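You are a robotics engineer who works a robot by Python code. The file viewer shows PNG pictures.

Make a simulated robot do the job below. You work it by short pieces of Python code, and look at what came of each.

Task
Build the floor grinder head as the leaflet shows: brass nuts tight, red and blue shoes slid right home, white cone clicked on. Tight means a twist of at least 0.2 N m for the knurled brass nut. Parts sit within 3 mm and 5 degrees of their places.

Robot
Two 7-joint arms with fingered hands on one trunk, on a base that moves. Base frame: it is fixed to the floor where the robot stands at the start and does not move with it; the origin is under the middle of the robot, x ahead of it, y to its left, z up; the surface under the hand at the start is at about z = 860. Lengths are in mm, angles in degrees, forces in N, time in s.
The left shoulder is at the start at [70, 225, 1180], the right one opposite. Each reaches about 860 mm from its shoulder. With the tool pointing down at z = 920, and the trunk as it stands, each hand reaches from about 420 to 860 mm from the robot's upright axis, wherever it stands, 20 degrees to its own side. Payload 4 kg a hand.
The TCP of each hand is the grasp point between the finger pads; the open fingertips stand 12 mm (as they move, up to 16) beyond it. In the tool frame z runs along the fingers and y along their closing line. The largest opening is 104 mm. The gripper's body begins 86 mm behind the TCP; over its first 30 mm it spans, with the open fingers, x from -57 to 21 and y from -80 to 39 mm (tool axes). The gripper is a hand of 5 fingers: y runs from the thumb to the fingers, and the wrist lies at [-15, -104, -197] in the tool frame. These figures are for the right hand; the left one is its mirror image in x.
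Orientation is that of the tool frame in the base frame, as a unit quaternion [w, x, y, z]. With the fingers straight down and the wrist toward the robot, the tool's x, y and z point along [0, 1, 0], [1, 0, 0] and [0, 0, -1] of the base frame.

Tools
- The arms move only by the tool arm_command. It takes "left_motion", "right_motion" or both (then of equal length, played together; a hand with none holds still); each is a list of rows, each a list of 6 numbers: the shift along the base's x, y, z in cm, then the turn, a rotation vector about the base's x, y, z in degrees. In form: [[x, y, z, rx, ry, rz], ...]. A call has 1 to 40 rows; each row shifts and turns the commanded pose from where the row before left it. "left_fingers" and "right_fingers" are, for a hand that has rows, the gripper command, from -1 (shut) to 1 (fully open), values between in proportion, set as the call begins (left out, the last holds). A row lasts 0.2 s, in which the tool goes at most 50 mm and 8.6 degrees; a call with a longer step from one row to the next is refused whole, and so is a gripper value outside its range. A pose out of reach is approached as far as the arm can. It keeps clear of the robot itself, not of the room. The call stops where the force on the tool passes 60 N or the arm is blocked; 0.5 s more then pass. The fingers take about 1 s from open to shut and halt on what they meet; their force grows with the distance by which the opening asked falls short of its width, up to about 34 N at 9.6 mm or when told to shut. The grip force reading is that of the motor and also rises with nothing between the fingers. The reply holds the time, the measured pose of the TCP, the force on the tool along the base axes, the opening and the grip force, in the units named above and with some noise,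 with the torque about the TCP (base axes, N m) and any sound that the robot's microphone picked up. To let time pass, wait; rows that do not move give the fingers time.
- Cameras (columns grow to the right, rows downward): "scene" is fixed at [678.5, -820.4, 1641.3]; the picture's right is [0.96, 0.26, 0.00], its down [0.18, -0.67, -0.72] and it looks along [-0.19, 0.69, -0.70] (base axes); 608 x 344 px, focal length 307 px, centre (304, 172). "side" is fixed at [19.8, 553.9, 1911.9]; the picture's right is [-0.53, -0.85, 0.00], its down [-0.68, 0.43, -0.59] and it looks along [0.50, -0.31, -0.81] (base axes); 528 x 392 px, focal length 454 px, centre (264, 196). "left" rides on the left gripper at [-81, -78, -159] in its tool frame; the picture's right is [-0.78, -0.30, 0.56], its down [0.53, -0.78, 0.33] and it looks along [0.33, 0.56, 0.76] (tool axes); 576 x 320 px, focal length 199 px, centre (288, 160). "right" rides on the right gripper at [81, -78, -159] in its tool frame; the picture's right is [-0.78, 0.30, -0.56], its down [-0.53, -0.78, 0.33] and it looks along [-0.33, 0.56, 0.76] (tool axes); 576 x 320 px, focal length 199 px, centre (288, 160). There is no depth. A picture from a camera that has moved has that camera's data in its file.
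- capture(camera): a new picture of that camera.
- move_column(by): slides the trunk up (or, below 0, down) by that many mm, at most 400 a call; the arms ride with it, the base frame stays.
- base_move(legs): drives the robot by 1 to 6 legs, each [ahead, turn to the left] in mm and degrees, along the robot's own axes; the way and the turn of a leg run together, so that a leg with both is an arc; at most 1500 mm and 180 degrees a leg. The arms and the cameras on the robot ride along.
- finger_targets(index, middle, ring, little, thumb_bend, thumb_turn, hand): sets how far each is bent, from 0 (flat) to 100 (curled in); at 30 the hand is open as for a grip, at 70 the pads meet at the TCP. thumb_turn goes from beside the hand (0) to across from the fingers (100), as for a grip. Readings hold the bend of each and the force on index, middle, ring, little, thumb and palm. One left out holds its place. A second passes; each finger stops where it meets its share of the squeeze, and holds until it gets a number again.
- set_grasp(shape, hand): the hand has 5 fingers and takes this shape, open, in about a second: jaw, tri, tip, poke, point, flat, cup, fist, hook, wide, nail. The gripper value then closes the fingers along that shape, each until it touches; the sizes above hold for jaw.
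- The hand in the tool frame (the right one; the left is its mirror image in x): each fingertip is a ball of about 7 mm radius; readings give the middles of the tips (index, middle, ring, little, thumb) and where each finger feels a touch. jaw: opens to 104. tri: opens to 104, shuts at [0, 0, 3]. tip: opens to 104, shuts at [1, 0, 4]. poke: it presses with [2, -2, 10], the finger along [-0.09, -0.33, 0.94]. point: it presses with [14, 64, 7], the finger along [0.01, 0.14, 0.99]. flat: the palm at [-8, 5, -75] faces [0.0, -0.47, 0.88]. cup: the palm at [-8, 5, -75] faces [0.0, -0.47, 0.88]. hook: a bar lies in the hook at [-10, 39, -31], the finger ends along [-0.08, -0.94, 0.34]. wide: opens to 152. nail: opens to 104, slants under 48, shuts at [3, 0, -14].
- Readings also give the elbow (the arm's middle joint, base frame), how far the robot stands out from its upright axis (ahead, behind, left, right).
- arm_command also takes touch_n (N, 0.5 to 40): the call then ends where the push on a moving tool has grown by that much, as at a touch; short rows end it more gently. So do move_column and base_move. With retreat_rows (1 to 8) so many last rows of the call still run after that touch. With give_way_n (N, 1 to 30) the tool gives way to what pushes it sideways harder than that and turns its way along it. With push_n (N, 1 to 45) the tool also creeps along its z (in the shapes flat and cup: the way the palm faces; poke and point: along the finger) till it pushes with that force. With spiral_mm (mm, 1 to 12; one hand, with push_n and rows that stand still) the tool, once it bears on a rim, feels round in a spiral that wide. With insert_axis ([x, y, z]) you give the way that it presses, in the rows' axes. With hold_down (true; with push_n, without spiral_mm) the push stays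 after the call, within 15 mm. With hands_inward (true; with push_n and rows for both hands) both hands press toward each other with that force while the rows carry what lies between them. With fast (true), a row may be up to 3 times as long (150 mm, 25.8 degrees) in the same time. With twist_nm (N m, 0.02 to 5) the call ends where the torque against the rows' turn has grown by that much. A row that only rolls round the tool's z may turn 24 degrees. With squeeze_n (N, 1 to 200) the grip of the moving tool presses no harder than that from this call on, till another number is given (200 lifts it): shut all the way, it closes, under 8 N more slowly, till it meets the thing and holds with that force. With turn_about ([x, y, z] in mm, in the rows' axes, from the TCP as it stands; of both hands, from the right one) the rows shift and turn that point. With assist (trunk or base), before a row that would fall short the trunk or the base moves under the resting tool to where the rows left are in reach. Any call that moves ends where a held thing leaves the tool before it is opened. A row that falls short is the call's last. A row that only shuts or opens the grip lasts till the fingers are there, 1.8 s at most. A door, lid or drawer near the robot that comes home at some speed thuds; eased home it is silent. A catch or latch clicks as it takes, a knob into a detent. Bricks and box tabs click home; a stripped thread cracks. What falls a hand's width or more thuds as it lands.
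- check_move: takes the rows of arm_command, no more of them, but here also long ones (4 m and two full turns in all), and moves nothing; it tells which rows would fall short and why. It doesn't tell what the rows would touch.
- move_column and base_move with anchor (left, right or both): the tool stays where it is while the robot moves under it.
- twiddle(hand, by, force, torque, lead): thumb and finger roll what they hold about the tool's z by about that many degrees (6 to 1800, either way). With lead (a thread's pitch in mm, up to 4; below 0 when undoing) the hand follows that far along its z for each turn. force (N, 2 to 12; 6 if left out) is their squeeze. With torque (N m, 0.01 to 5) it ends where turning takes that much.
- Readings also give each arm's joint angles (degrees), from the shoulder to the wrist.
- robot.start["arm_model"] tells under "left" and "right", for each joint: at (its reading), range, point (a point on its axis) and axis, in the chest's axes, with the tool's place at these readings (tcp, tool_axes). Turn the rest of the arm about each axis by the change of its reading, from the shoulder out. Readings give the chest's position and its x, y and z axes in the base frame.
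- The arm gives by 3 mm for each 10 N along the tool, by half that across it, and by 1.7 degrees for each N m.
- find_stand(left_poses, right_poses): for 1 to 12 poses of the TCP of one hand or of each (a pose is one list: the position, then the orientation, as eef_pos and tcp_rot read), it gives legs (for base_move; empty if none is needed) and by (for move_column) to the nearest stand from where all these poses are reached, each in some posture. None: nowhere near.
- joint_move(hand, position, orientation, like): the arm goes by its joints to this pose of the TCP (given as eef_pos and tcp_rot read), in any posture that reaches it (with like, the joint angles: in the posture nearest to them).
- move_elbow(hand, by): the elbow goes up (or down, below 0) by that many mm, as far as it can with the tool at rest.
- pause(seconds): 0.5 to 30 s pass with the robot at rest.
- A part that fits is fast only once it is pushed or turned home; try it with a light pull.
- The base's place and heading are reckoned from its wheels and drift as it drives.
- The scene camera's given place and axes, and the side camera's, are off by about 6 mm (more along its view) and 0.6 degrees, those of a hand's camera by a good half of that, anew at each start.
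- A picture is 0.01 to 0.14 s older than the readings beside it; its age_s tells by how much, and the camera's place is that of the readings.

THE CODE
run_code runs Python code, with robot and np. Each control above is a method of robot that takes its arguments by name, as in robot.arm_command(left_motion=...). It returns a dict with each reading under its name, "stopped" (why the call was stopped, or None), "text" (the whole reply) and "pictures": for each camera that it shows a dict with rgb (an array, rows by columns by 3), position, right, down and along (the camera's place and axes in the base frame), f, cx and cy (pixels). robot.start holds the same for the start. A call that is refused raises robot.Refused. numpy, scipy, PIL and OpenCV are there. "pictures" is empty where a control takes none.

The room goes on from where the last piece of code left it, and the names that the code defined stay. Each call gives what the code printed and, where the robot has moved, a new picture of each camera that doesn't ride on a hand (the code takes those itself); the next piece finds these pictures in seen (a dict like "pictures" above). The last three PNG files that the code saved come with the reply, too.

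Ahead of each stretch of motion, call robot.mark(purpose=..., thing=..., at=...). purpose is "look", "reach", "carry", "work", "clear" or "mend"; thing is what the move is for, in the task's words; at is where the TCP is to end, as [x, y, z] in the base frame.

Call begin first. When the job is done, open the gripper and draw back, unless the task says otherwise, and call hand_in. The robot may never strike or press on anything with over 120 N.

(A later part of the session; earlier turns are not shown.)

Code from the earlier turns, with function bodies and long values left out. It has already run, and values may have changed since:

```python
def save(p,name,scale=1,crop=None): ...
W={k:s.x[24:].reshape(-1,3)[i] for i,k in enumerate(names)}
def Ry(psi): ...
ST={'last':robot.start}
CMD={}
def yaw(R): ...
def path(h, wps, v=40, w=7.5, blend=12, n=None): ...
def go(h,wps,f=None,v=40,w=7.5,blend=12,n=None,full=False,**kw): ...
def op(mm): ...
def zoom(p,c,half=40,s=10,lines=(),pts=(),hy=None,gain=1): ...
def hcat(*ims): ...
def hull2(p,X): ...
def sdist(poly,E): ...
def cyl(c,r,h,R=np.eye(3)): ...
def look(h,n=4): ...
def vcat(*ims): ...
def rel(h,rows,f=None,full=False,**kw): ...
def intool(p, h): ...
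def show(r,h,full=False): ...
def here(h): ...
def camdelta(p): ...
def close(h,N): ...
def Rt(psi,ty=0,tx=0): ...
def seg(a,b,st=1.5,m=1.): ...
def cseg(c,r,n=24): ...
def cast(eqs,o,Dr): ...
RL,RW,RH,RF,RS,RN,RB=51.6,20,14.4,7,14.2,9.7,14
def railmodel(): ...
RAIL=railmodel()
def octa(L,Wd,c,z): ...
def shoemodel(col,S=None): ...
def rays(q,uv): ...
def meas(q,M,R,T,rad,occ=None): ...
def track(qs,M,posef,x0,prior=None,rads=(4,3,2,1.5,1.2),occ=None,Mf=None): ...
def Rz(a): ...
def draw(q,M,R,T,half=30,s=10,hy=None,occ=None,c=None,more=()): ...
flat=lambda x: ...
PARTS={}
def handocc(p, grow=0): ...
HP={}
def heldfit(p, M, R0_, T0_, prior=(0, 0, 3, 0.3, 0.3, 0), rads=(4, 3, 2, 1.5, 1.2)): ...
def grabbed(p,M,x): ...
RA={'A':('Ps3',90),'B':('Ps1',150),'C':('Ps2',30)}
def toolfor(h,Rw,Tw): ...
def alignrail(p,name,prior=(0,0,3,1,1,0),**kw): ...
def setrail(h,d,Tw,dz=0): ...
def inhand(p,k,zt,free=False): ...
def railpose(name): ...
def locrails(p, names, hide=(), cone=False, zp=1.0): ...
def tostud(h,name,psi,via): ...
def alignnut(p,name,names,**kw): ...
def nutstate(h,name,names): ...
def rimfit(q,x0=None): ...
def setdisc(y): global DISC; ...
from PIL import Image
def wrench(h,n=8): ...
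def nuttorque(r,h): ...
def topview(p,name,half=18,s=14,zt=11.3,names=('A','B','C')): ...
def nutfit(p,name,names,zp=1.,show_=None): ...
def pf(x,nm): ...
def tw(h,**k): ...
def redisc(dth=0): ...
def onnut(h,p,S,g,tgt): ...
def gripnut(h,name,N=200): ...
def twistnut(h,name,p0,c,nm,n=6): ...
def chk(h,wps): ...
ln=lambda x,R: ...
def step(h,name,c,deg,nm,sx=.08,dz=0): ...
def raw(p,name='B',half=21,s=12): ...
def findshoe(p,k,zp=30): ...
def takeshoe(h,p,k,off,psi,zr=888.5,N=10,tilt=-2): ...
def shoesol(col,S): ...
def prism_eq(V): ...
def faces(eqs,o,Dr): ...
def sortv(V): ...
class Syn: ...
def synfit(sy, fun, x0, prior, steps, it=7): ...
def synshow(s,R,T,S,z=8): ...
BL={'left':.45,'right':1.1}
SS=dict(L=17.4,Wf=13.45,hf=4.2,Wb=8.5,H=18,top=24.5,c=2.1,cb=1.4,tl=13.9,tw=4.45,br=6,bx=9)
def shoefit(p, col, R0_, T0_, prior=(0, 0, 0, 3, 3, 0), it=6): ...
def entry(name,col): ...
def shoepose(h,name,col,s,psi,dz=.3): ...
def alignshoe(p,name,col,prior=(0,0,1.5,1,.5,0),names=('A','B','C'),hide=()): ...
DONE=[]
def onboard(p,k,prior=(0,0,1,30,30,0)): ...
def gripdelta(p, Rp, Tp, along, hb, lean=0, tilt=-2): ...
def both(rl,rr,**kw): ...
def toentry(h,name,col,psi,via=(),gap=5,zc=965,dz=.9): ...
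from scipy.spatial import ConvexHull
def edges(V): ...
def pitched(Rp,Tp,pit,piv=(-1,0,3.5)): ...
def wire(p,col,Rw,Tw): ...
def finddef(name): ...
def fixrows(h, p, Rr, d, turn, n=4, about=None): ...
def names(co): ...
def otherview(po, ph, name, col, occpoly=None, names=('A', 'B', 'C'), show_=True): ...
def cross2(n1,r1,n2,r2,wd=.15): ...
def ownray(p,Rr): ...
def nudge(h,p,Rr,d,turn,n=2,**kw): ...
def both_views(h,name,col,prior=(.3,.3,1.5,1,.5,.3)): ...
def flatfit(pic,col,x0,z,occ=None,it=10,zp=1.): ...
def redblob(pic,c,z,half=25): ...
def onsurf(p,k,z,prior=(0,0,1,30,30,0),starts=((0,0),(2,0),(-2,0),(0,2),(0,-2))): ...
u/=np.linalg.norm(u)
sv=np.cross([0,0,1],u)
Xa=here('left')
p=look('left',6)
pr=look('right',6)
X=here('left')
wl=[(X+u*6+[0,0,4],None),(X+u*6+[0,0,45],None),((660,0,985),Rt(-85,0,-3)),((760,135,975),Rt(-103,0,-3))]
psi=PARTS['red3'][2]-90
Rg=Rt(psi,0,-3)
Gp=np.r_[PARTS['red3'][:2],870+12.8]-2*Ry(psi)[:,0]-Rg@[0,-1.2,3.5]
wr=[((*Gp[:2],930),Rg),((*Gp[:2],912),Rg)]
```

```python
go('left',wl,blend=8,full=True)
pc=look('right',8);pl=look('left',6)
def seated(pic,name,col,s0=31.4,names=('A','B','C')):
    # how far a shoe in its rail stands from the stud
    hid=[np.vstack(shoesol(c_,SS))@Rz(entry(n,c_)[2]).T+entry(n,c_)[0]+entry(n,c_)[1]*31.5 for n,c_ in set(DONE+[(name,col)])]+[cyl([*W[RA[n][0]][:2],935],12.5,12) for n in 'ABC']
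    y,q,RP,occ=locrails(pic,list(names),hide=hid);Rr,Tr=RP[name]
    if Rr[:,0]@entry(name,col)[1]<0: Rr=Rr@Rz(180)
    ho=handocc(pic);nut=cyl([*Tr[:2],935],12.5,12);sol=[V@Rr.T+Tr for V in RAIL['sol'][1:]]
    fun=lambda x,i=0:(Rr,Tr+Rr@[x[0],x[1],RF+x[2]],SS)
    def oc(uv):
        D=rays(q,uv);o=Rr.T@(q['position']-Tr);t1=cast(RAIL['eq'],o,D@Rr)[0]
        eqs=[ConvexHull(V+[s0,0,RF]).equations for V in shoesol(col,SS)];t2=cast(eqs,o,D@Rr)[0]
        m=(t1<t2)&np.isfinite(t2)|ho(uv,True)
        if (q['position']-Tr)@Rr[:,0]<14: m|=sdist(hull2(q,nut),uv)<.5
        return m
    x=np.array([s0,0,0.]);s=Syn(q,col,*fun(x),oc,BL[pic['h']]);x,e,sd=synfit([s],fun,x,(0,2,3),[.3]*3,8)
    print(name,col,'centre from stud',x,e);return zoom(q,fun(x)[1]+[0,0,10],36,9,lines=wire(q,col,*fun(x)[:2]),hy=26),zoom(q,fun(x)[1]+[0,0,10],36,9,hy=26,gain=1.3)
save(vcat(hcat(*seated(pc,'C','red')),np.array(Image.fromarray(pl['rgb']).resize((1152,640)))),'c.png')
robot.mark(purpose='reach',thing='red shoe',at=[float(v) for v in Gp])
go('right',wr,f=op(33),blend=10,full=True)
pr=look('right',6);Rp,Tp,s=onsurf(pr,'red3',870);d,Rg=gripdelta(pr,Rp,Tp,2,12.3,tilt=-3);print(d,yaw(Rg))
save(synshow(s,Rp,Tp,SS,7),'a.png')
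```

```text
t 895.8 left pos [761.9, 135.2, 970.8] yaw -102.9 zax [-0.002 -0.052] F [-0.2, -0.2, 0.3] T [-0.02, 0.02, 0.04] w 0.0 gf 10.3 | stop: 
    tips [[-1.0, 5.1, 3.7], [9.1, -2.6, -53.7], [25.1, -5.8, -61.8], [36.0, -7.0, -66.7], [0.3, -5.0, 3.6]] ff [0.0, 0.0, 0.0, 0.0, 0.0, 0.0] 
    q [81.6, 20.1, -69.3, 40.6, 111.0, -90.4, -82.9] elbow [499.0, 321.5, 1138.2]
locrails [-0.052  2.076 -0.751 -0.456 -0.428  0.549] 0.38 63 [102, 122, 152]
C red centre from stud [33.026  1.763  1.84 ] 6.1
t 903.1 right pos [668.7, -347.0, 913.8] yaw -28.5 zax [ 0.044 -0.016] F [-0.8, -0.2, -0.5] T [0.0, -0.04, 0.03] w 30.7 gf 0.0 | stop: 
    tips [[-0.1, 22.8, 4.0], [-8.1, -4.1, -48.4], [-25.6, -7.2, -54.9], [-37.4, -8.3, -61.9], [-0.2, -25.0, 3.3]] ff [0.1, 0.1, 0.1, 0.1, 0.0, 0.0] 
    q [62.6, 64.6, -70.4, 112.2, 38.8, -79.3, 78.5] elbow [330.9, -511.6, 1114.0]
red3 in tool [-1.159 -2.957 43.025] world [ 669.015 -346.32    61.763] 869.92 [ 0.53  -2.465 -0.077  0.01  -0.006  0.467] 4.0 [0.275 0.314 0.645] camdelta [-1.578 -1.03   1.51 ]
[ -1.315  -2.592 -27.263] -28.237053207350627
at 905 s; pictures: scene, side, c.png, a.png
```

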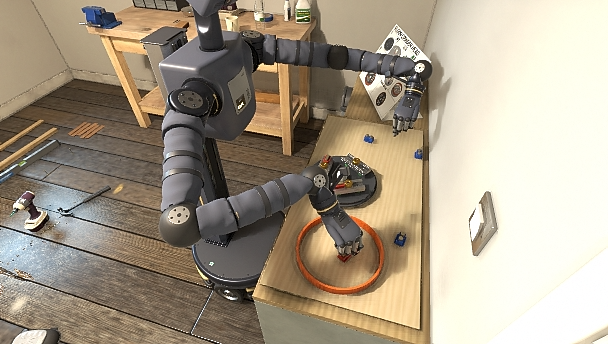

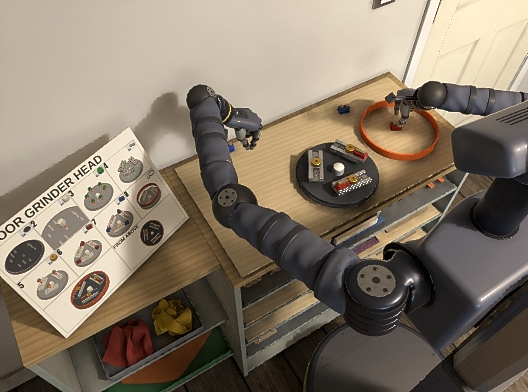

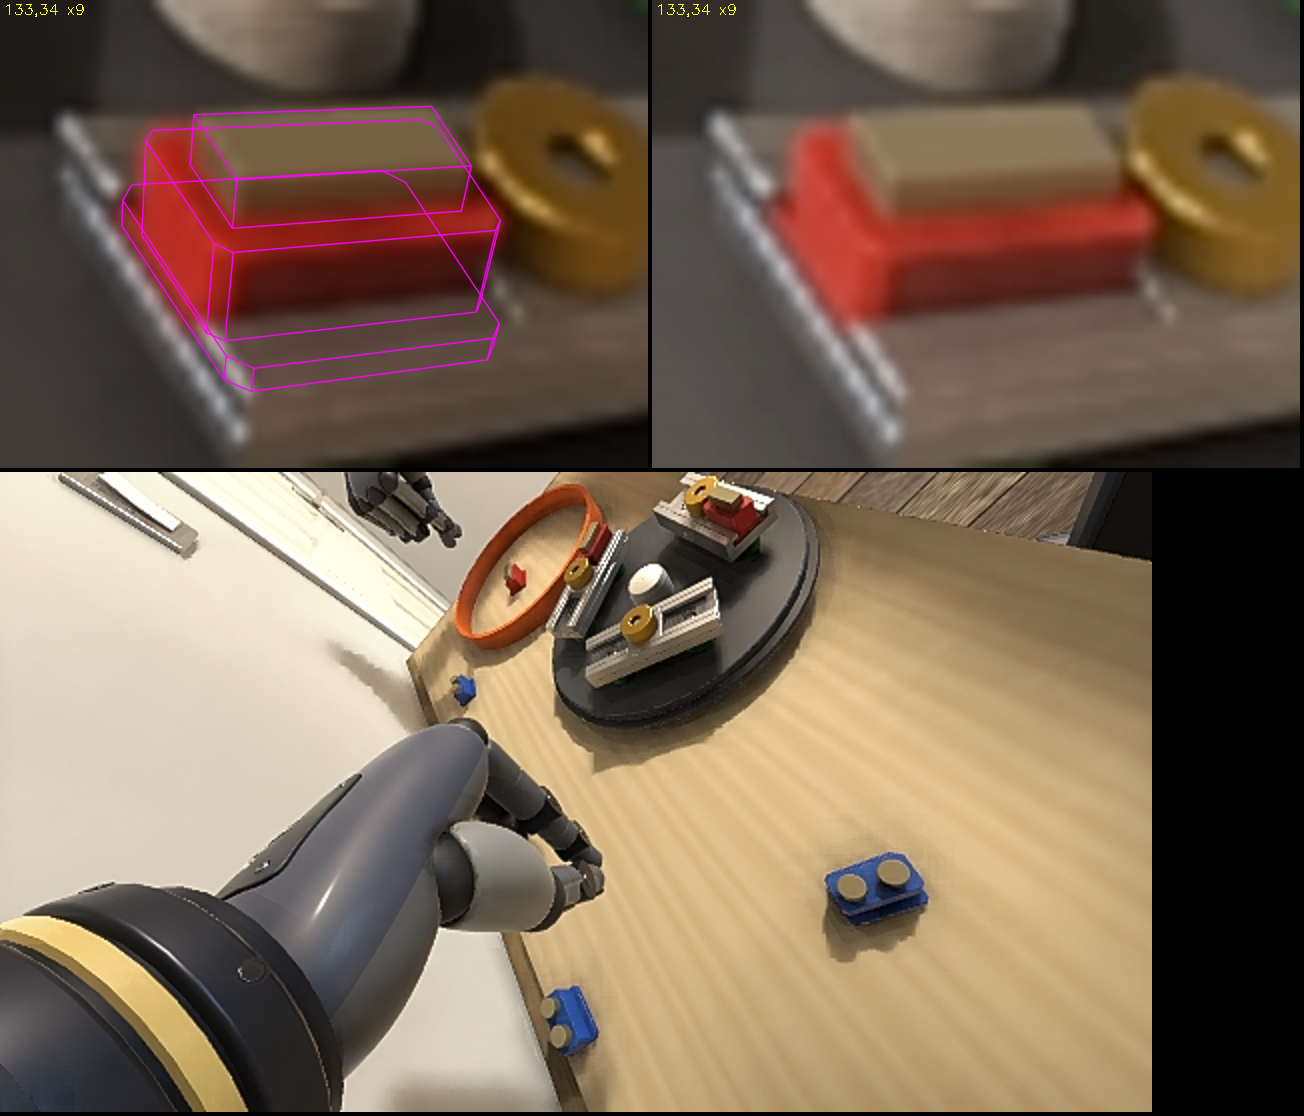

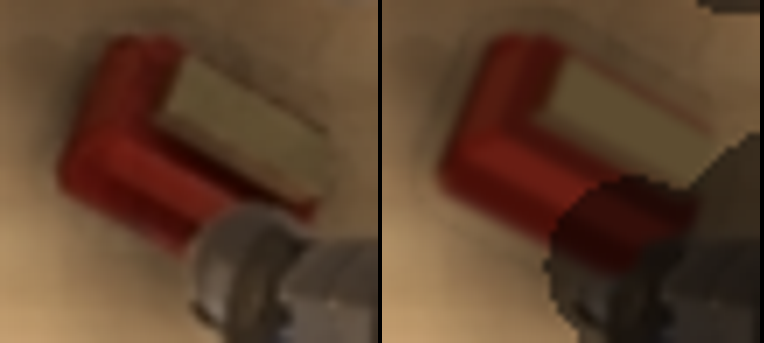

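```python
X=here('right');rows,end=path('right',[(X+d*[1,1,.4],Rg),(X+d+[0,0,.3],Rg)],blend=4,n=5)
r=robot.arm_command(right_motion=rows,left_motion=[[0]*6]*len(rows),left_fingers=op(33),touch_n=5);ST['last']=r;CMD['right']=end;show(r,'right',True);show(r,'left',True)
pr=look('right',6);Rp,Tp,s=onsurf(pr,'red3',870,starts=((0,0),));d,Rg=gripdelta(pr,Rp,Tp,2,12.3,tilt=-3);print(d,yaw(Rg))
save(hcat(synshow(s,Rp,Tp,SS,7),zoom(pr,(272,200),45,7)),'a.png')
```

```text
t 908.5 right pos [668.2, -348.8, 885.8] yaw -28.5 zax [ 0.045 -0.02 ] F [-0.4, -0.7, 0.1] T [-0.04, -0.04, -0.03] w 30.7 gf 0.1 | stop: 
    tips [[-0.1, 22.8, 4.0], [-8.1, -4.1, -48.4], [-25.6, -7.2, -54.9], [-37.4, -8.3, -61.9], [-0.2, -25.0, 3.3]] ff [0.0, 0.0, 0.0, 0.0, 0.0, 0.0] 
    q [59.6, 64.3, -71.4, 110.9, 35.9, -76.2, 79.9] elbow [328.6, -514.5, 1102.9]
t 908.5 left pos [761.9, 134.3, 971.3] yaw -102.9 zax [-0.002 -0.05 ] F [0.0, 0.2, -0.2] T [-0.04, 0.02, -0.03] w 31.2 gf 0.1 | stop: 
    tips [[-0.2, 23.4, 4.2], [7.6, -3.7, -47.1], [24.6, -7.3, -55.2], [36.2, -7.9, -62.5], [0.7, -23.6, 3.1]] ff [0.0, 0.0, 0.1, 0.0, 0.0, 0.1] 
    q [81.6, 20.2, -69.4, 40.8, 110.9, -90.2, -82.7] elbow [499.0, 321.5, 1138.2]
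red3 in tool [ 1.849 -2.637 17.298] world [ 668.267 -345.268   60.526] 869.44 [ 0.574  1.157 -0.561  0.005 -0.008 -1.228] 4.5 [0.348 0.461 0.808] camdelta [-0.735 -0.957 -2.062]
[-0.768  0.334 -1.536] -29.4739077831308
at 909 s; pictures: scene, side, a.png
```

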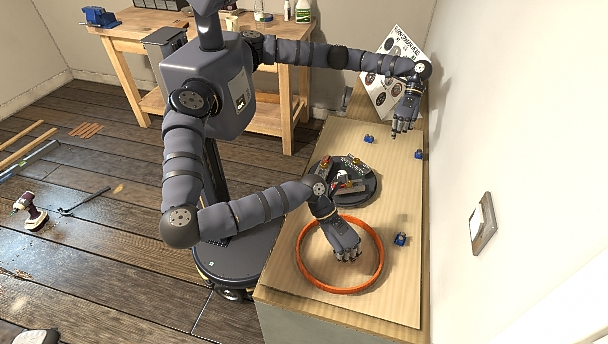

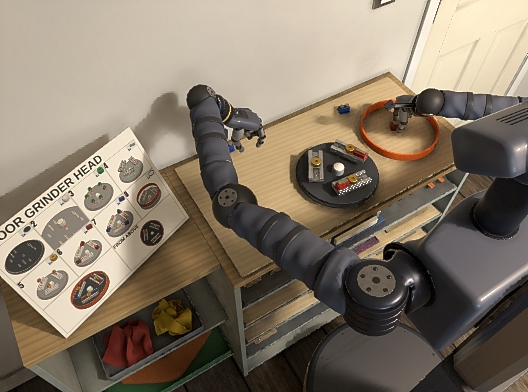

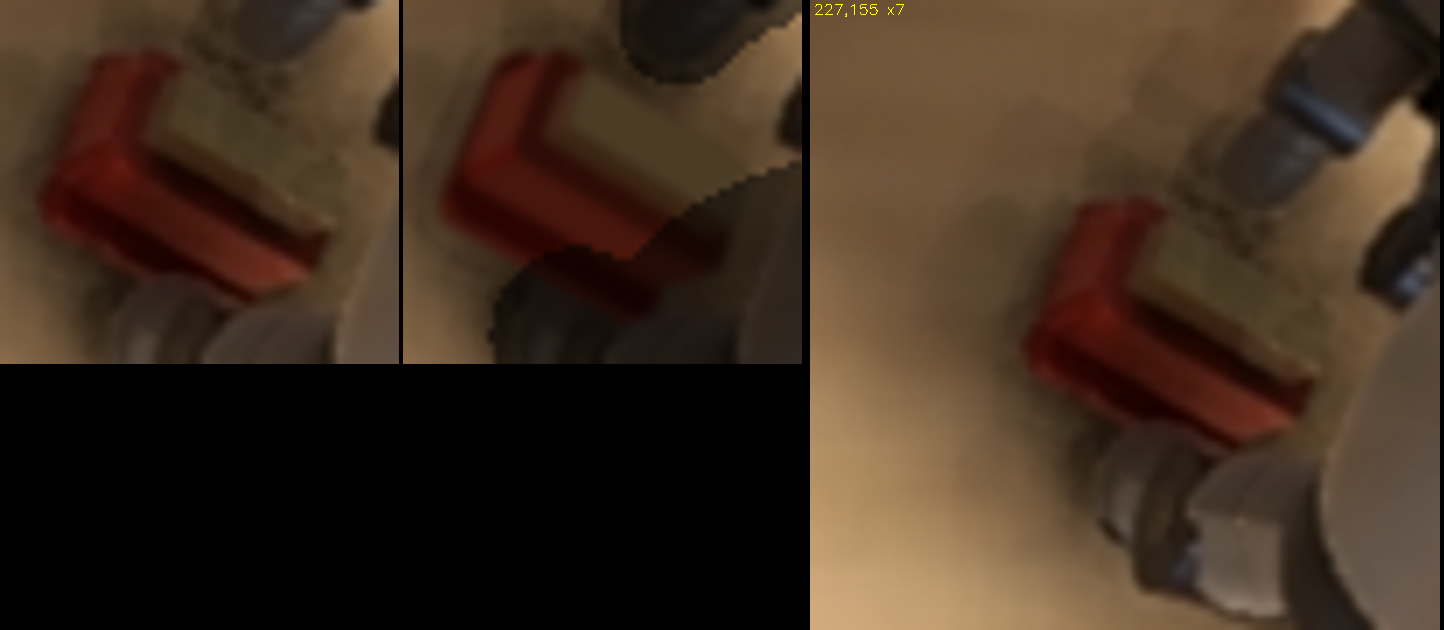

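```python
X=here('right');go('right',[(X+[-.5,.3,-.9],Rg)],n=1)
r=close('right',8)
pr=look('right',6);Rp,Tp,s=onsurf(pr,'red3',870,prior=(0,0,1,5,5,0),starts=((0,0),));HP['right']=(Rp,Tp)
save(hcat(synshow(s,Rp,Tp,SS,7),zoom(pr,(272,200),45,7)),'c.png')
S_,u,an=entry('B','red');X1,R1=shoepose('right','B','red',RL+SS['L']+9,55,.6);X=here('right');print(X1,yaw(R1),u)
wr=[(X+[0,0,50],None),((725,-190,975),Rt(15,0,-3)),((*(X1+u*6)[:2],965),R1),(X1+u*4+[0,0,1],None),(X1,None)];chk('right',wr)
```

```text
t 909.0 right pos [668.7, -347.9, 885.1] yaw -29.4 zax [ 0.043 -0.014] F [-0.1, 0.1, 0.3] T [0.0, 0.01, -0.01] w 30.7 gf 0.1 | stop: 
t 910.5 right pos [668.7, -348.3, 884.7] yaw -29.4 zax [ 0.043 -0.019] F [-0.2, -0.3, -1.0] T [0.01, 0.04, 0.02] w 13.6 gf 7.9 | stop: 
    ['right_mean force: [-0.13, -0.17, 0.26]', 'right_touch: [[1.2, 9.9, 3.8], -, -, -, [0.1, -7.7, 3.2]]']
    tips [[0.9, 13.6, 4.2], [-8.1, -3.9, -51.8], [-24.6, -6.5, -60.0], [-36.0, -8.0, -65.9], [-0.6, -14.2, 3.1]] ff [7.6, 0.1, 0.0, 0.0, 7.8, 0.0] 
    q [59.4, 64.0, -71.4, 111.0, 35.5, -77.1, 81.0] elbow [328.9, -512.7, 1104.2]
red3 in tool [ 2.719 -1.487 14.751] world [ 668.181 -345.16    60.316] 870.25 [ 0.054  0.127  0.247  0.066 -0.241 -0.2  ] 4.6 [0.449 0.649 1.008] camdelta [ 1.219 -0.301 -0.666]
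[712.492 -56.35  931.399] 55.42798754463973 [ 0.822 -0.569  0.   ]
every row is in reach
right fingertips at the last pose, as now bent (base frame): [[718.0, -45.0, 929.0], [713.0, -67.0, 984.0], [725.0, -79.0, 991.0], [734.0, -87.0, 997.0], [703.0, -68.0, 928.0]]
at 911 s; pictures: scene, side, c.png
```

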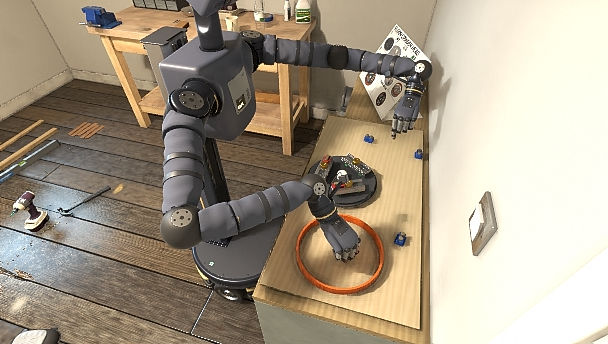

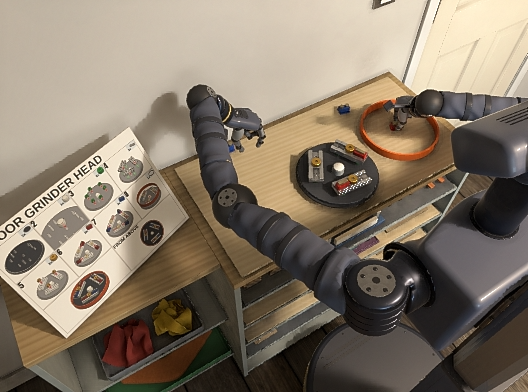

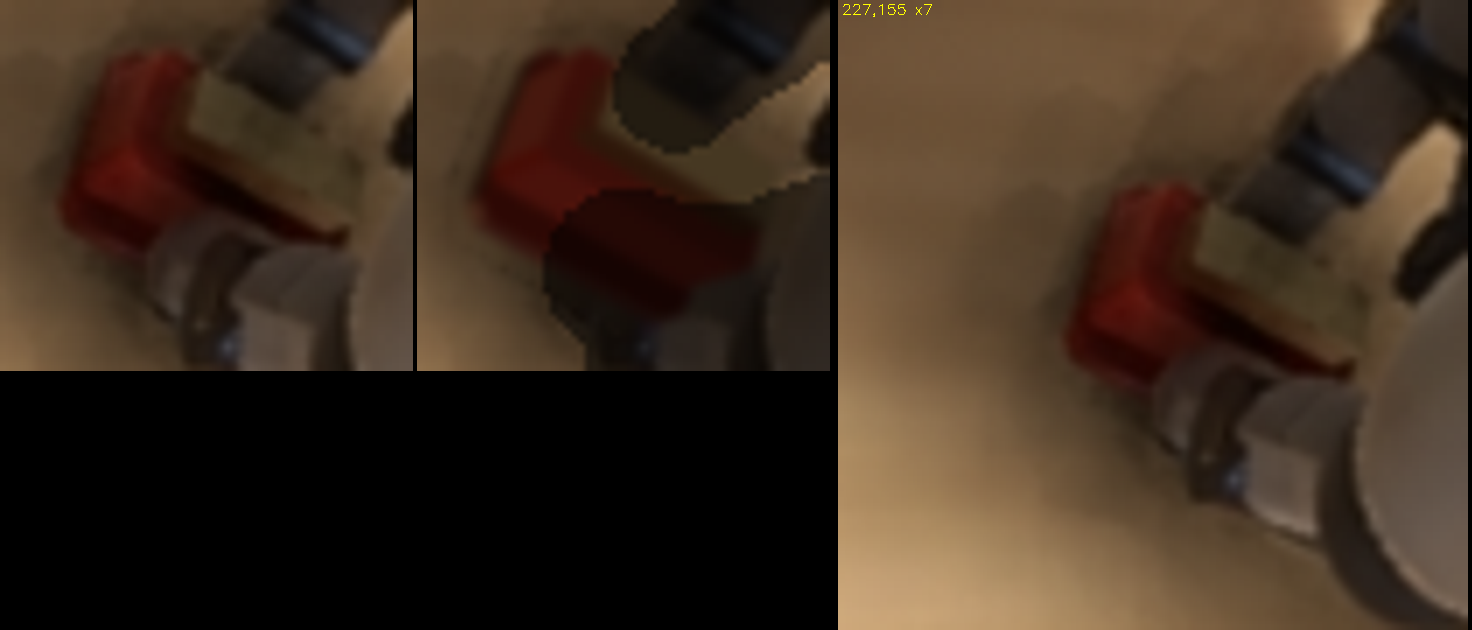

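```python
robot.mark(purpose='carry',thing='red shoe',at=[float(v) for v in X1])
r=go('right',wr,blend=7,full=True)
if not r['stopped']: pr,Rr2,N,rv=both_views('right','B','red',prior=(.3,.3,1.,.4,.3,.3))
```

```text
t 914.0 right pos [709.8, -56.6, 931.1] yaw 55.2 zax [0.028 0.037] F [-1.3, -0.7, -0.6] T [-0.02, 0.0, 0.0] w 13.4 gf 8.3 | stop: 
    ['right_touch: [[0.7, 9.5, 3.9], -, -, -, [0.9, -7.9, 2.9]]']
    tips [[0.9, 13.6, 4.2], [-7.6, -3.3, -57.5], [-24.9, -5.0, -64.8], [-37.1, -5.8, -71.1], [-0.6, -14.2, 3.1]] ff [6.8, 0.1, 0.1, 0.0, 7.0, 0.0] 
    q [70.3, 34.2, -71.9, 91.1, 74.9, -57.0, -2.0] elbow [455.5, -394.8, 1093.7]
locrails [-1.411  0.543 -0.626  0.2   -0.195  0.909] 0.35 32 [22, 218, 122]
held change [ 0.006 -0.598  0.32  -0.941  0.859  1.544] 4.7 
 centre (along,side,up) [77.172 -1.553  1.333] nose [ 8.174 -1.617  0.986] turn [ 0.581 -1.148  0.228]
locrails [-0.224  1.605  0.403 -0.079 -0.372  0.546] 0.38 66 [173, 212, 166]
rail free [-0.717 -0.011  0.227 -1.127 -0.009  0.914] shoe [ 1.337 -5.508  0.603 -0.621  1.86   1.183] 7.0 
 nose [ 5.821  2.812 -0.654] turn [ 1.296 -1.208 -0.71 ] ray [ 0.446 -0.658 -0.606]
=> nose [ 8.716 -0.053 -2.716]
at 914 s; pictures: scene, side, a.png, b.png
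```

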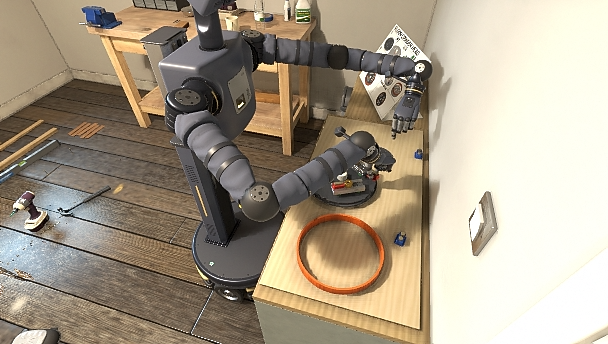

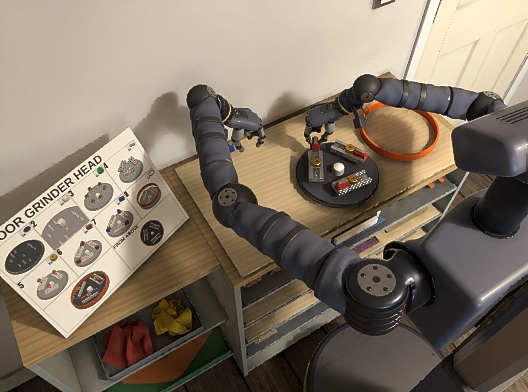

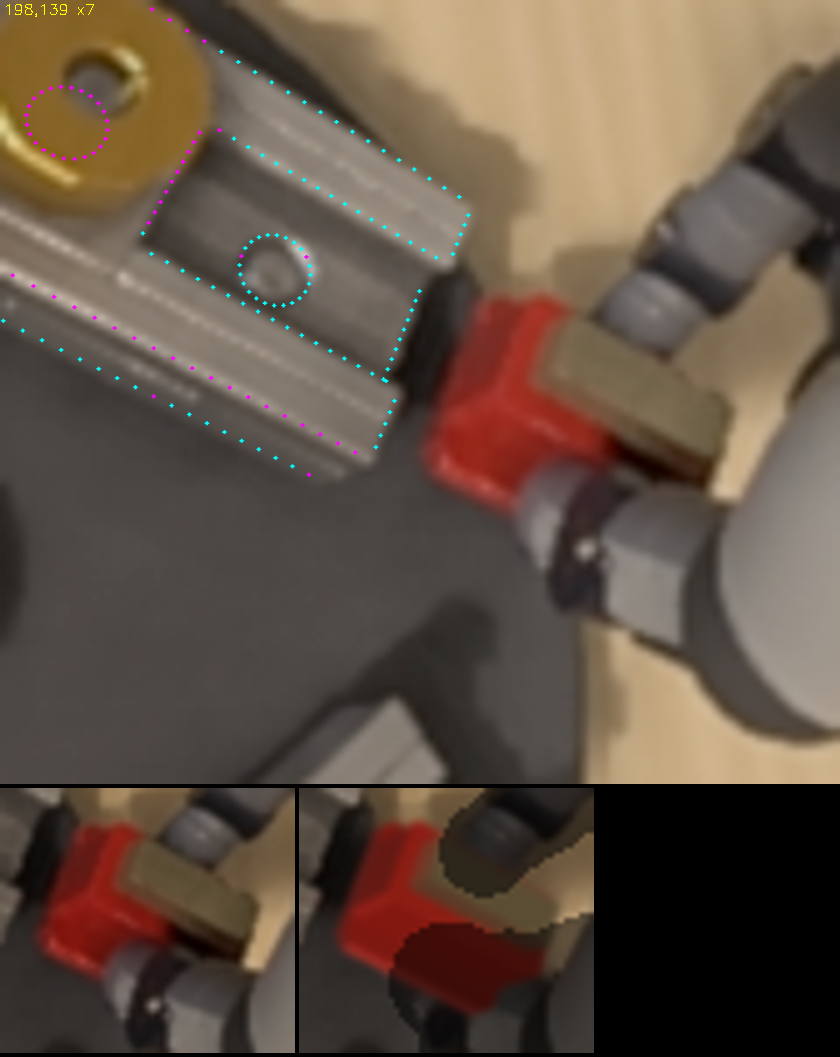

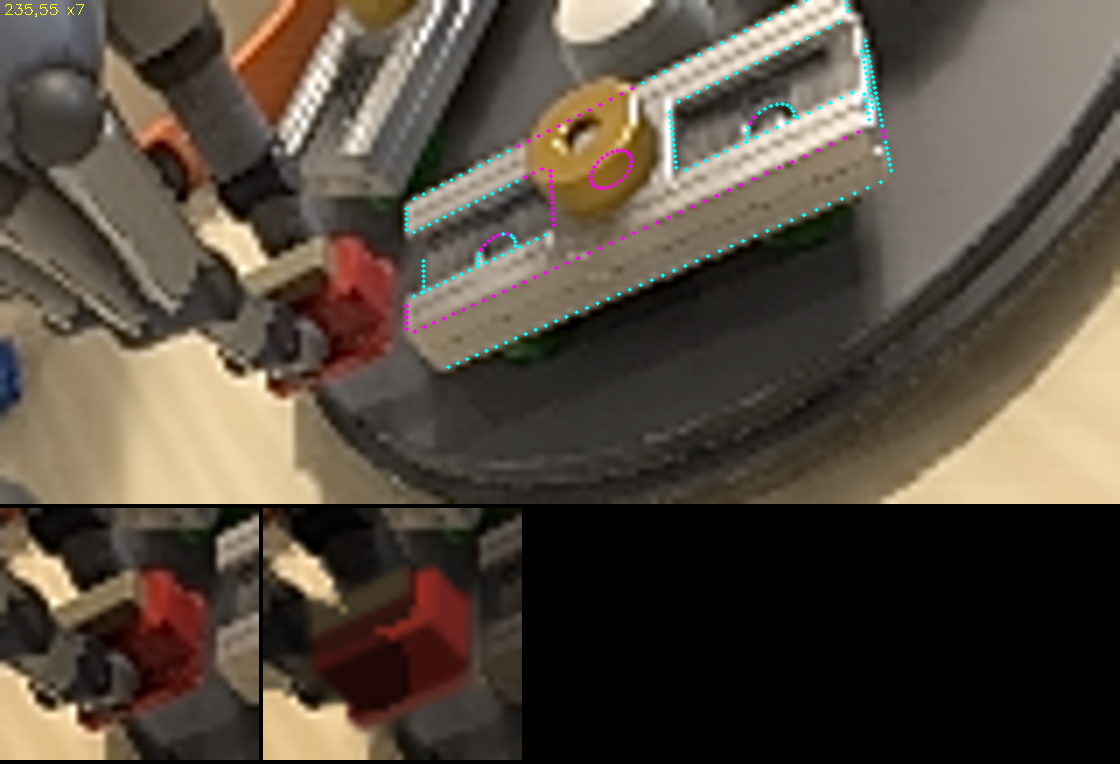

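```python
po=look('left',10)
hid=[cyl([*W[RA[n][0]][:2],935],12.5,12) for n in 'ABC']
y,q,RP,occ=locrails(po,['B'],hide=hid);Rr,Tr=RP['B']
if Rr[:,0]@u<0: Rr=Rr@Rz(180)
def raillines(Rr,Tr):
    L=[np.array([[-RL,yy,zz],[RL,yy,zz]]) for yy,zz in((20,0),(20,14.4),(9.7,14.4),(-9.7,14.4),(-20,14.4))]+[np.array([[RL,20,0],[RL,20,14.4],[RL,9.7,14.4]]),np.array([[RL,-20,14.4],[RL,-9.7,14.4]])]
    return [l@Rr.T+Tr for l in L]
ims=[]
for nz in ((8.2,-1.6,1.0),(8.7,0,-2.7)):
    Tw=Tr+Rr@(np.array(nz)+[RL+SS['L'],0,RF+.3]);ims.append(zoom(q,Tr+Rr@[55,0,12],30,14,lines=wire(q,'red',Rr,Tw)+raillines(Rr,Tr),hy=20,gain=1.3))
ims.append(zoom(q,Tr+Rr@[55,0,12],30,14,hy=20,gain=1.3))
save(vcat(hcat(*ims[:2]),ims[2]),'a.png');print(camdelta(pr))
```

```text
locrails [-0.026  2.123  1.768 -0.48  -0.413  1.147] 0.21 68 [220]
[ 0.885 -1.082 -0.476]
at 914 s; pictures: a.png
```

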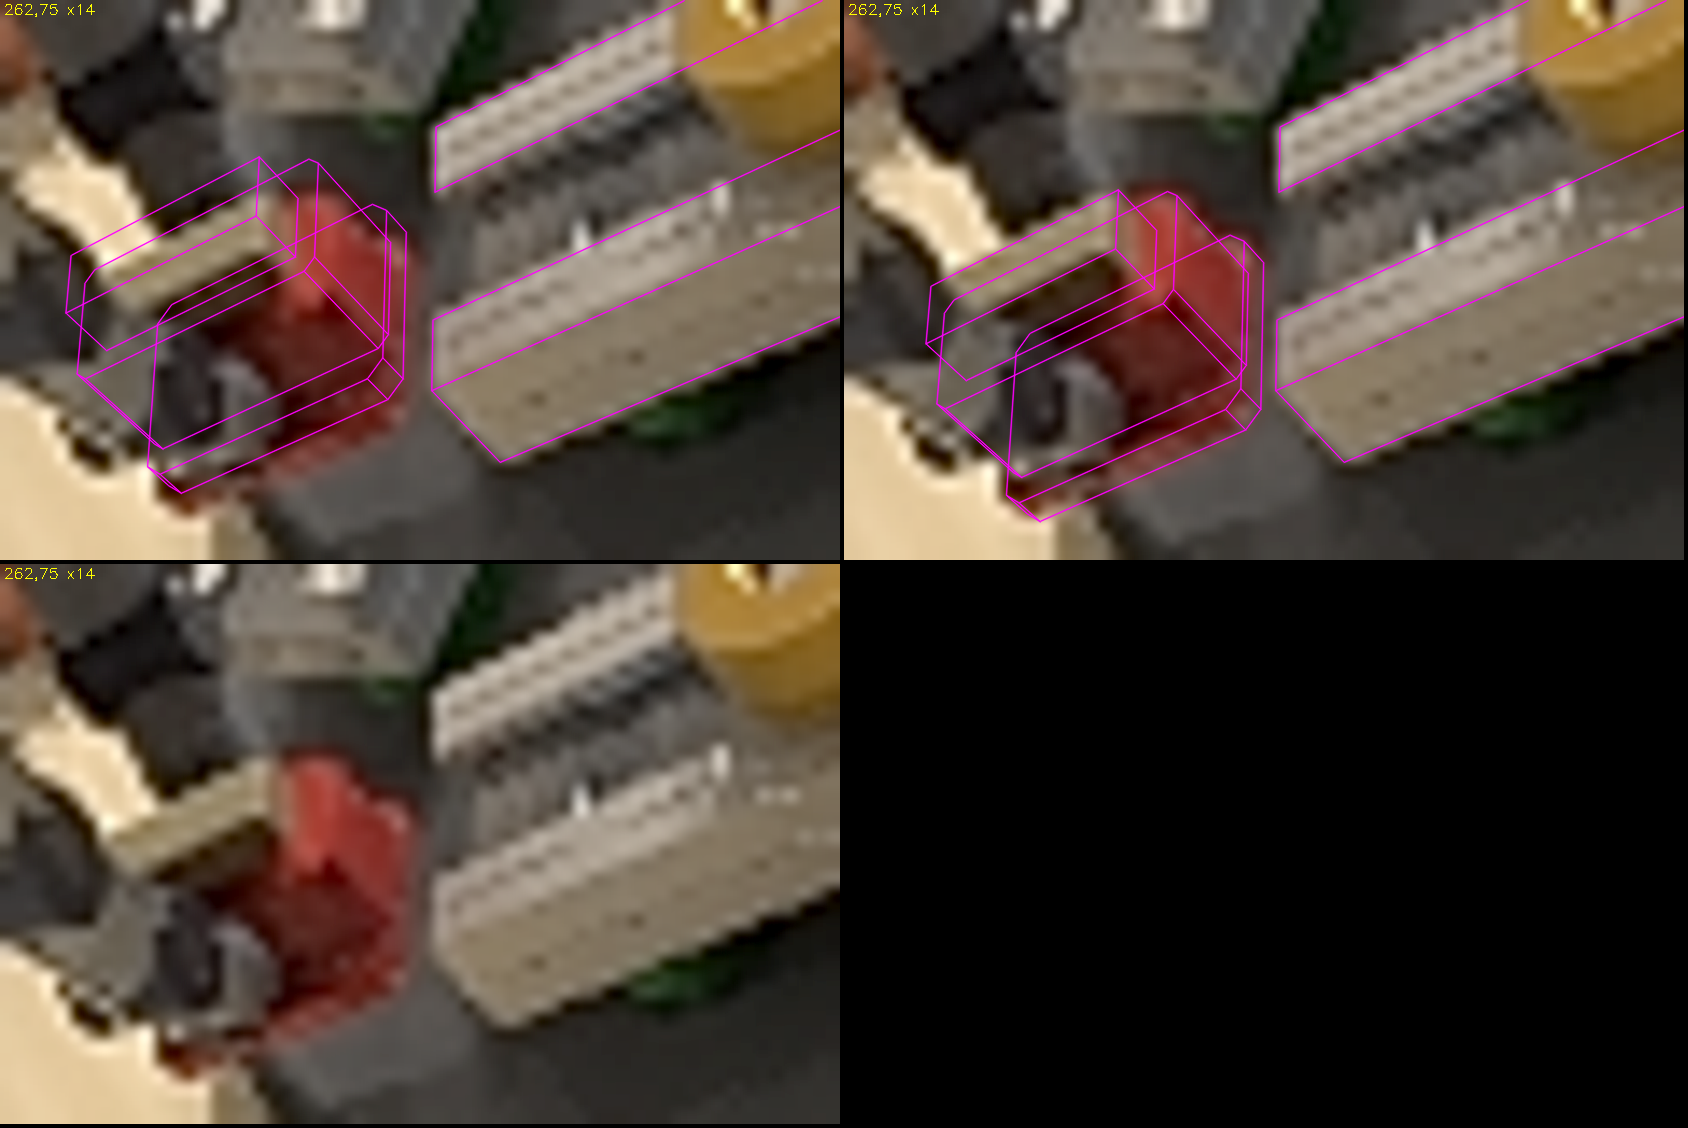

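```python
Rp,Tp=shoefit(pr,'red',*HP['right'],(.3,.3,1.5,.6,.3,.3))[:2];o=intool(pr,'right');ray=(Tp-o['position'])/np.linalg.norm(Tp-o['position']);print(Tp,ray)
HP['right']=(Rp,Tp+ray*3.8)
nudge('right',pr,Rr2,(-4.5,0,3.6),(-.5,1.1,0),n=3,full=True)
pr,Rr2,N,rv=both_views('right','B','red',prior=(.3,.3,1.5,.4,.3,.3))
```

```text
[ 2.626 -0.867 14.533] [-0.39   0.372  0.842]
t 914.9 right pos [706.7, -53.0, 935.1] yaw 54.9 zax [0.011 0.047] F [0.2, 0.5, -1.0] T [-0.01, -0.05, 0.02] w 13.4 gf 7.6 | stop: 
    ['right_touch: [[1.8, 9.9, 4.0], -, -, -, [-0.8, -8.1, 2.5]]']
    tips [[0.9, 13.6, 4.2], [-7.6, -3.3, -57.5], [-24.9, -5.0, -64.8], [-37.1, -5.8, -71.1], [-0.6, -14.2, 3.1]] ff [6.9, 0.1, 0.1, 0.1, 6.8, 0.0] 
    q [70.5, 34.0, -71.5, 90.9, 76.1, -57.7, -1.8] elbow [457.0, -390.7, 1095.9]
locrails [-1.459  0.405  0.342  0.023 -0.017  0.565] 0.34 33 [35, 201, 121]
held change [ 0.805  0.699  1.193  0.789 -1.169  0.473] 4.9 
 centre (along,side,up) [73.674  0.194  2.874] nose [ 4.679 -0.106  3.143] turn [-0.248  0.878  0.998]
locrails [-0.463  1.101  0.077 -0.119 -0.4    0.539] 0.38 67 [162, 216, 161]
rail free [-0.454 -0.069  0.219 -0.562  0.034  0.366] shoe [-0.478 -2.044  0.468  0.251 -0.696 -0.875] 6.9 
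 nose [4.961 2.502 1.662] turn [ 0.678  1.098 -0.694] ray [ 0.453 -0.663 -0.596]
=> nose [5.793 1.213 0.629]
at 915 s; pictures: scene, side, a.png, b.png
```

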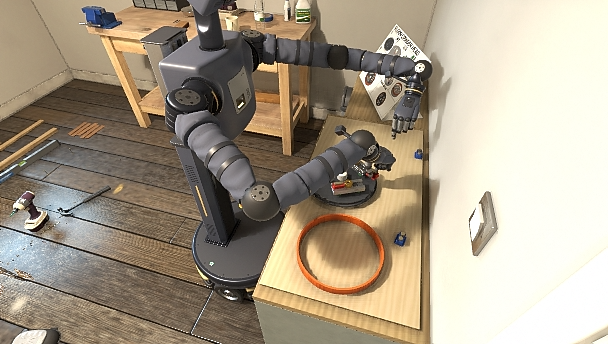

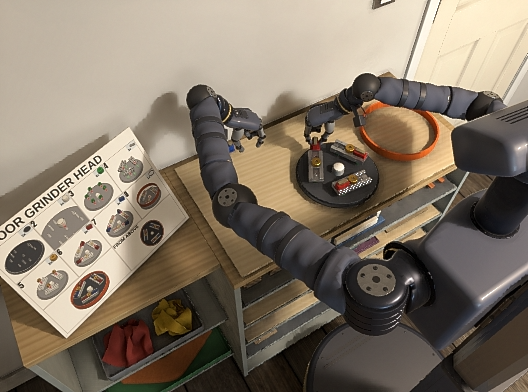

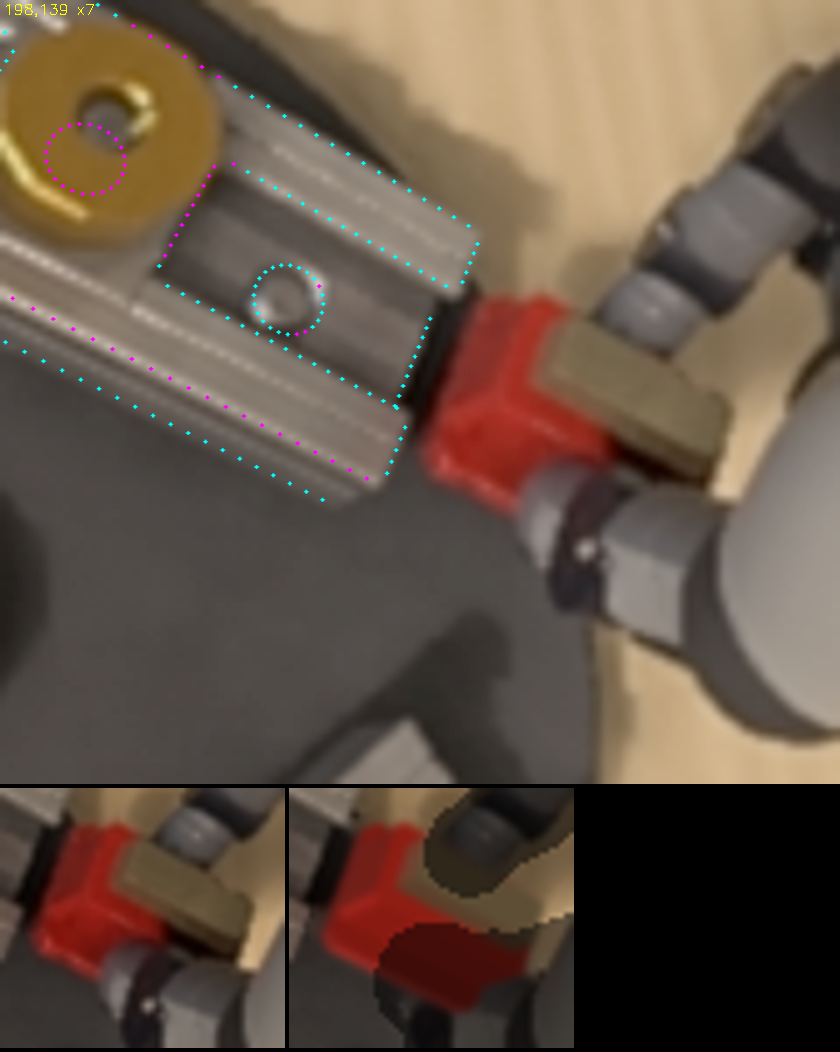

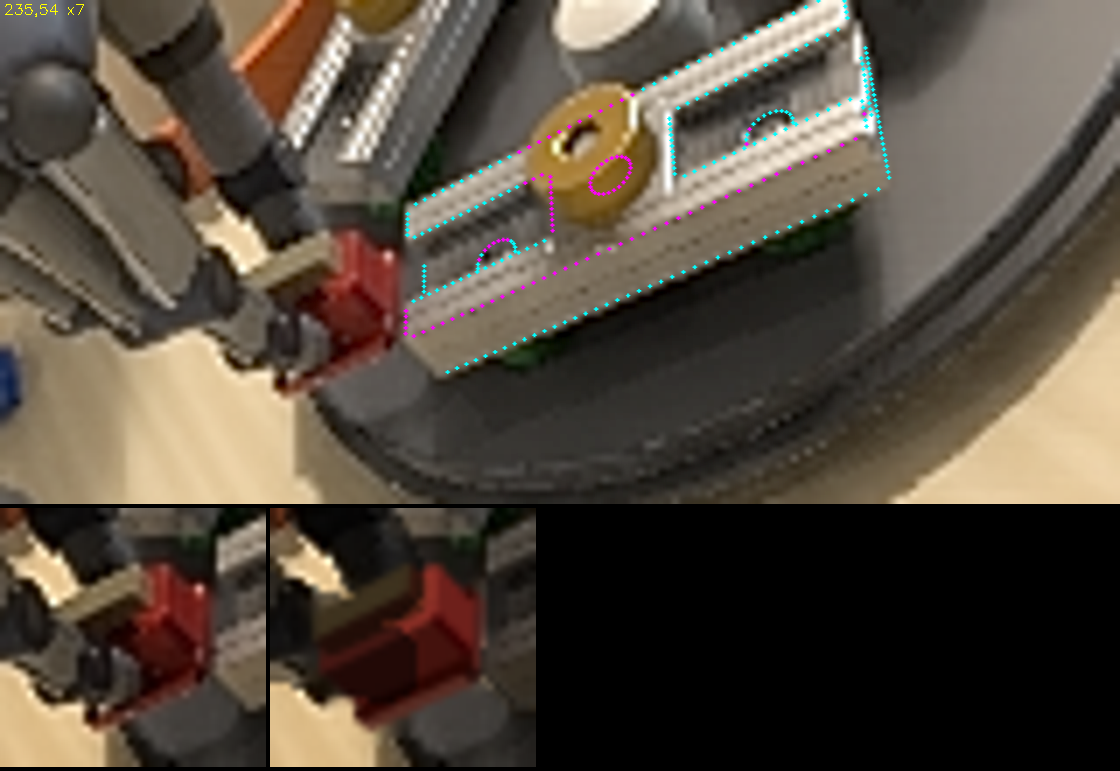

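```python
u=Rr2[:,0].copy();u[2]=0;u/=np.linalg.norm(u);sv=np.cross([0,0,1],u)
robot.mark(purpose='work',thing='red shoe',at=[float(v) for v in here('right')-u*43])
r=rel('right',[list(-u*1.5-sv*1.1+[0,0,.2])]+[list(-u*2.5)]*6,touch_n=5,full=True)
pr,Rr2,N,rv=both_views('right','B','red',prior=(.1,.3,1.5,.4,.1,.3))
```

```text
t 916.6 right pos [694.5, -46.7, 935.2] yaw 54.9 zax [0.013 0.046] F [1.0, -0.1, -0.8] T [-0.02, 0.04, 0.0] w 13.3 gf 8.0 | stop: 
    ['right_touch: [[0.3, 10.1, 3.7], -, -, -, [-0.7, -8.2, 3.6]]']
    tips [[0.9, 13.6, 4.2], [-7.6, -3.3, -57.5], [-24.9, -5.0, -64.8], [-37.1, -5.8, -71.1], [-0.6, -14.2, 3.1]] ff [6.7, 0.0, 0.1, 0.0, 6.8, 0.0] 
    q [70.1, 34.3, -71.8, 94.0, 74.0, -58.0, 1.5] elbow [454.4, -393.3, 1090.8]
locrails [-2.942  1.722  1.16  -0.909  0.117  0.532] 0.36 35 [60, 199, 119]
held change [-0.82   0.748  1.326 -0.527  5.074 -1.314] 5.7 
 centre (along,side,up) [62.163 -0.727  2.174] nose [-6.773 -0.45   0.709] turn [ 2.05  -4.851 -0.82 ]
locrails [-0.369  1.131  0.49  -0.193 -0.448  0.539] 0.38 69 [170, 188, 108]
rail free [-0.554 -0.07   0.257 -1.403  0.006  1.465] shoe [-0.958 -0.048 -0.178 -0.024  2.394 -1.204] 7.5 
 nose [-9.568 -0.581 -0.711] turn [ 1.744 -1.341 -2.161] ray [ 0.398 -0.678 -0.618]
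=> nose [-8.107 -0.549 -0.118]
at 917 s; pictures: scene, side, a.png, b.png
```

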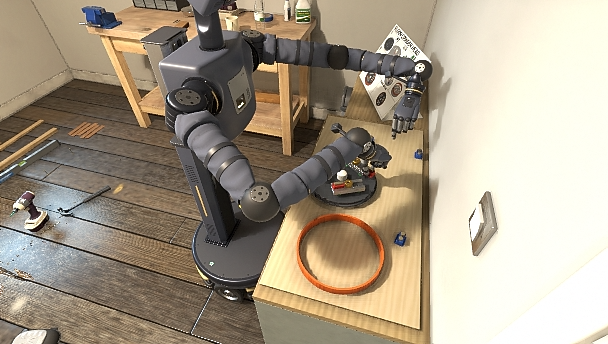

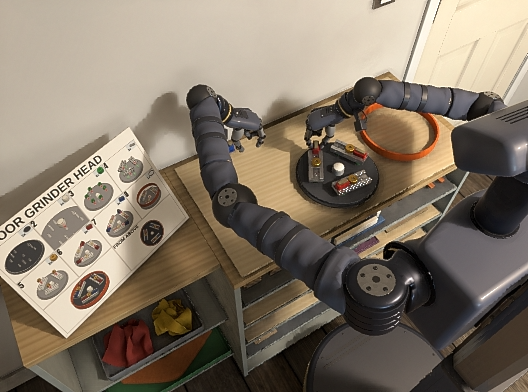

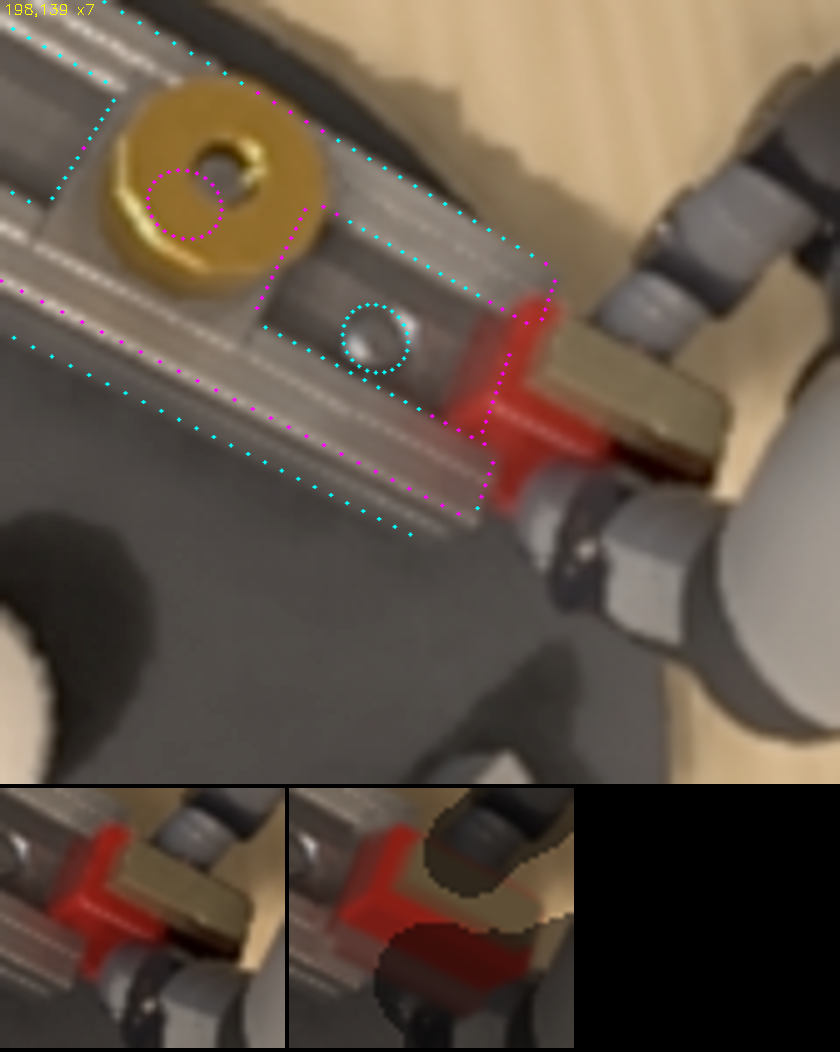

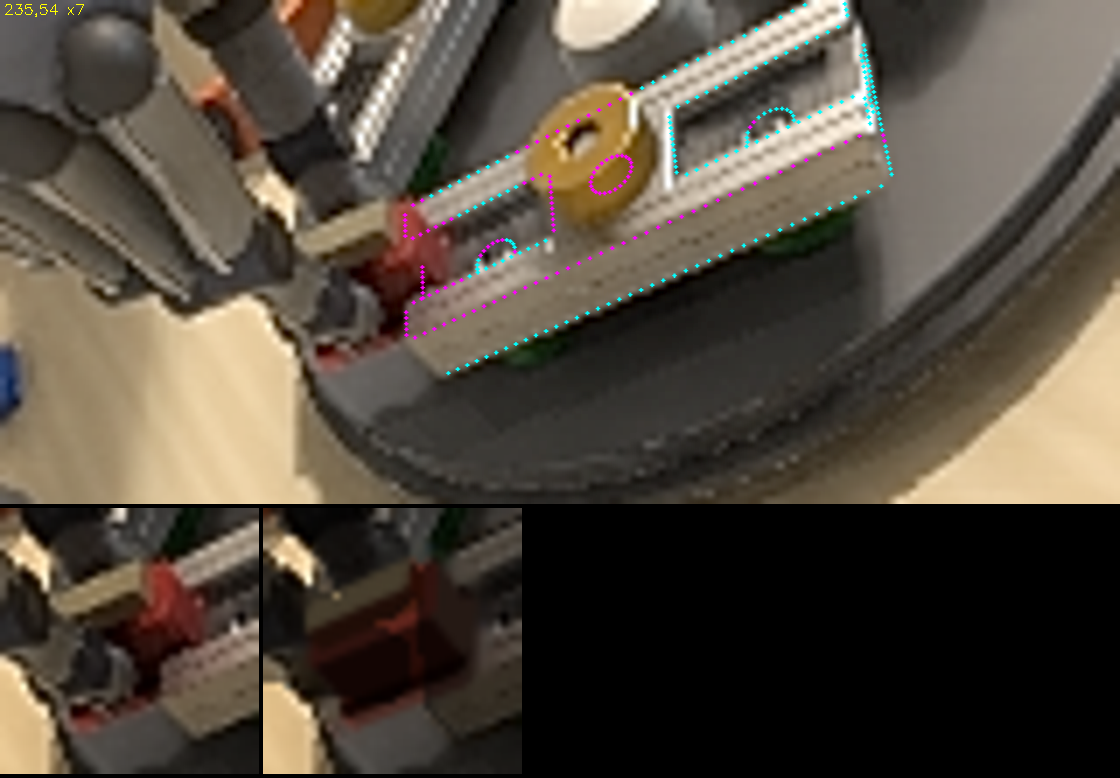

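```python
Xa=here('right')
r=rel('right',[list(-u*3+[0,0,.2])]*2+[list(-u*3)]*6+[list(-u*1.7)]*7,touch_n=6,full=True)
print('went',(here('right')-Xa)@-u)
pr=look('right',6);pl=look('left',6)
save(vcat(zoom(pr,(262,195),60,7,hy=45),zoom(pl,(305,90),60,7,hy=36)),'c.png')
```

```text
t 918.1 right pos [688.9, -42.9, 935.6] yaw 54.9 zax [0.012 0.044] F [2.4, -2.4, -0.5] T [-0.04, 0.0, -0.01] w 13.4 gf 7.7 | stop: stopped in row 5 (right hand): the force on the tool changed by as much as was asked; the commanded pose now l
    ['right_touch: [[1.2, 9.4, 4.0], -, -, -, [0.0, -6.7, 3.2]]']
    tips [[1.5, 15.2, 3.9], [-7.4, -3.1, -58.2], [-24.7, -3.7, -66.4], [-38.6, -5.6, -71.1], [-0.6, -12.9, 2.8]] ff [6.9, 0.1, 0.0, 0.0, 6.3, 0.0] 
    q [69.9, 34.3, -71.9, 95.5, 72.9, -58.2, 3.2] elbow [454.1, -393.5, 1092.2]
went 6.767568426903594
at 918 s; pictures: scene, side, c.png
```

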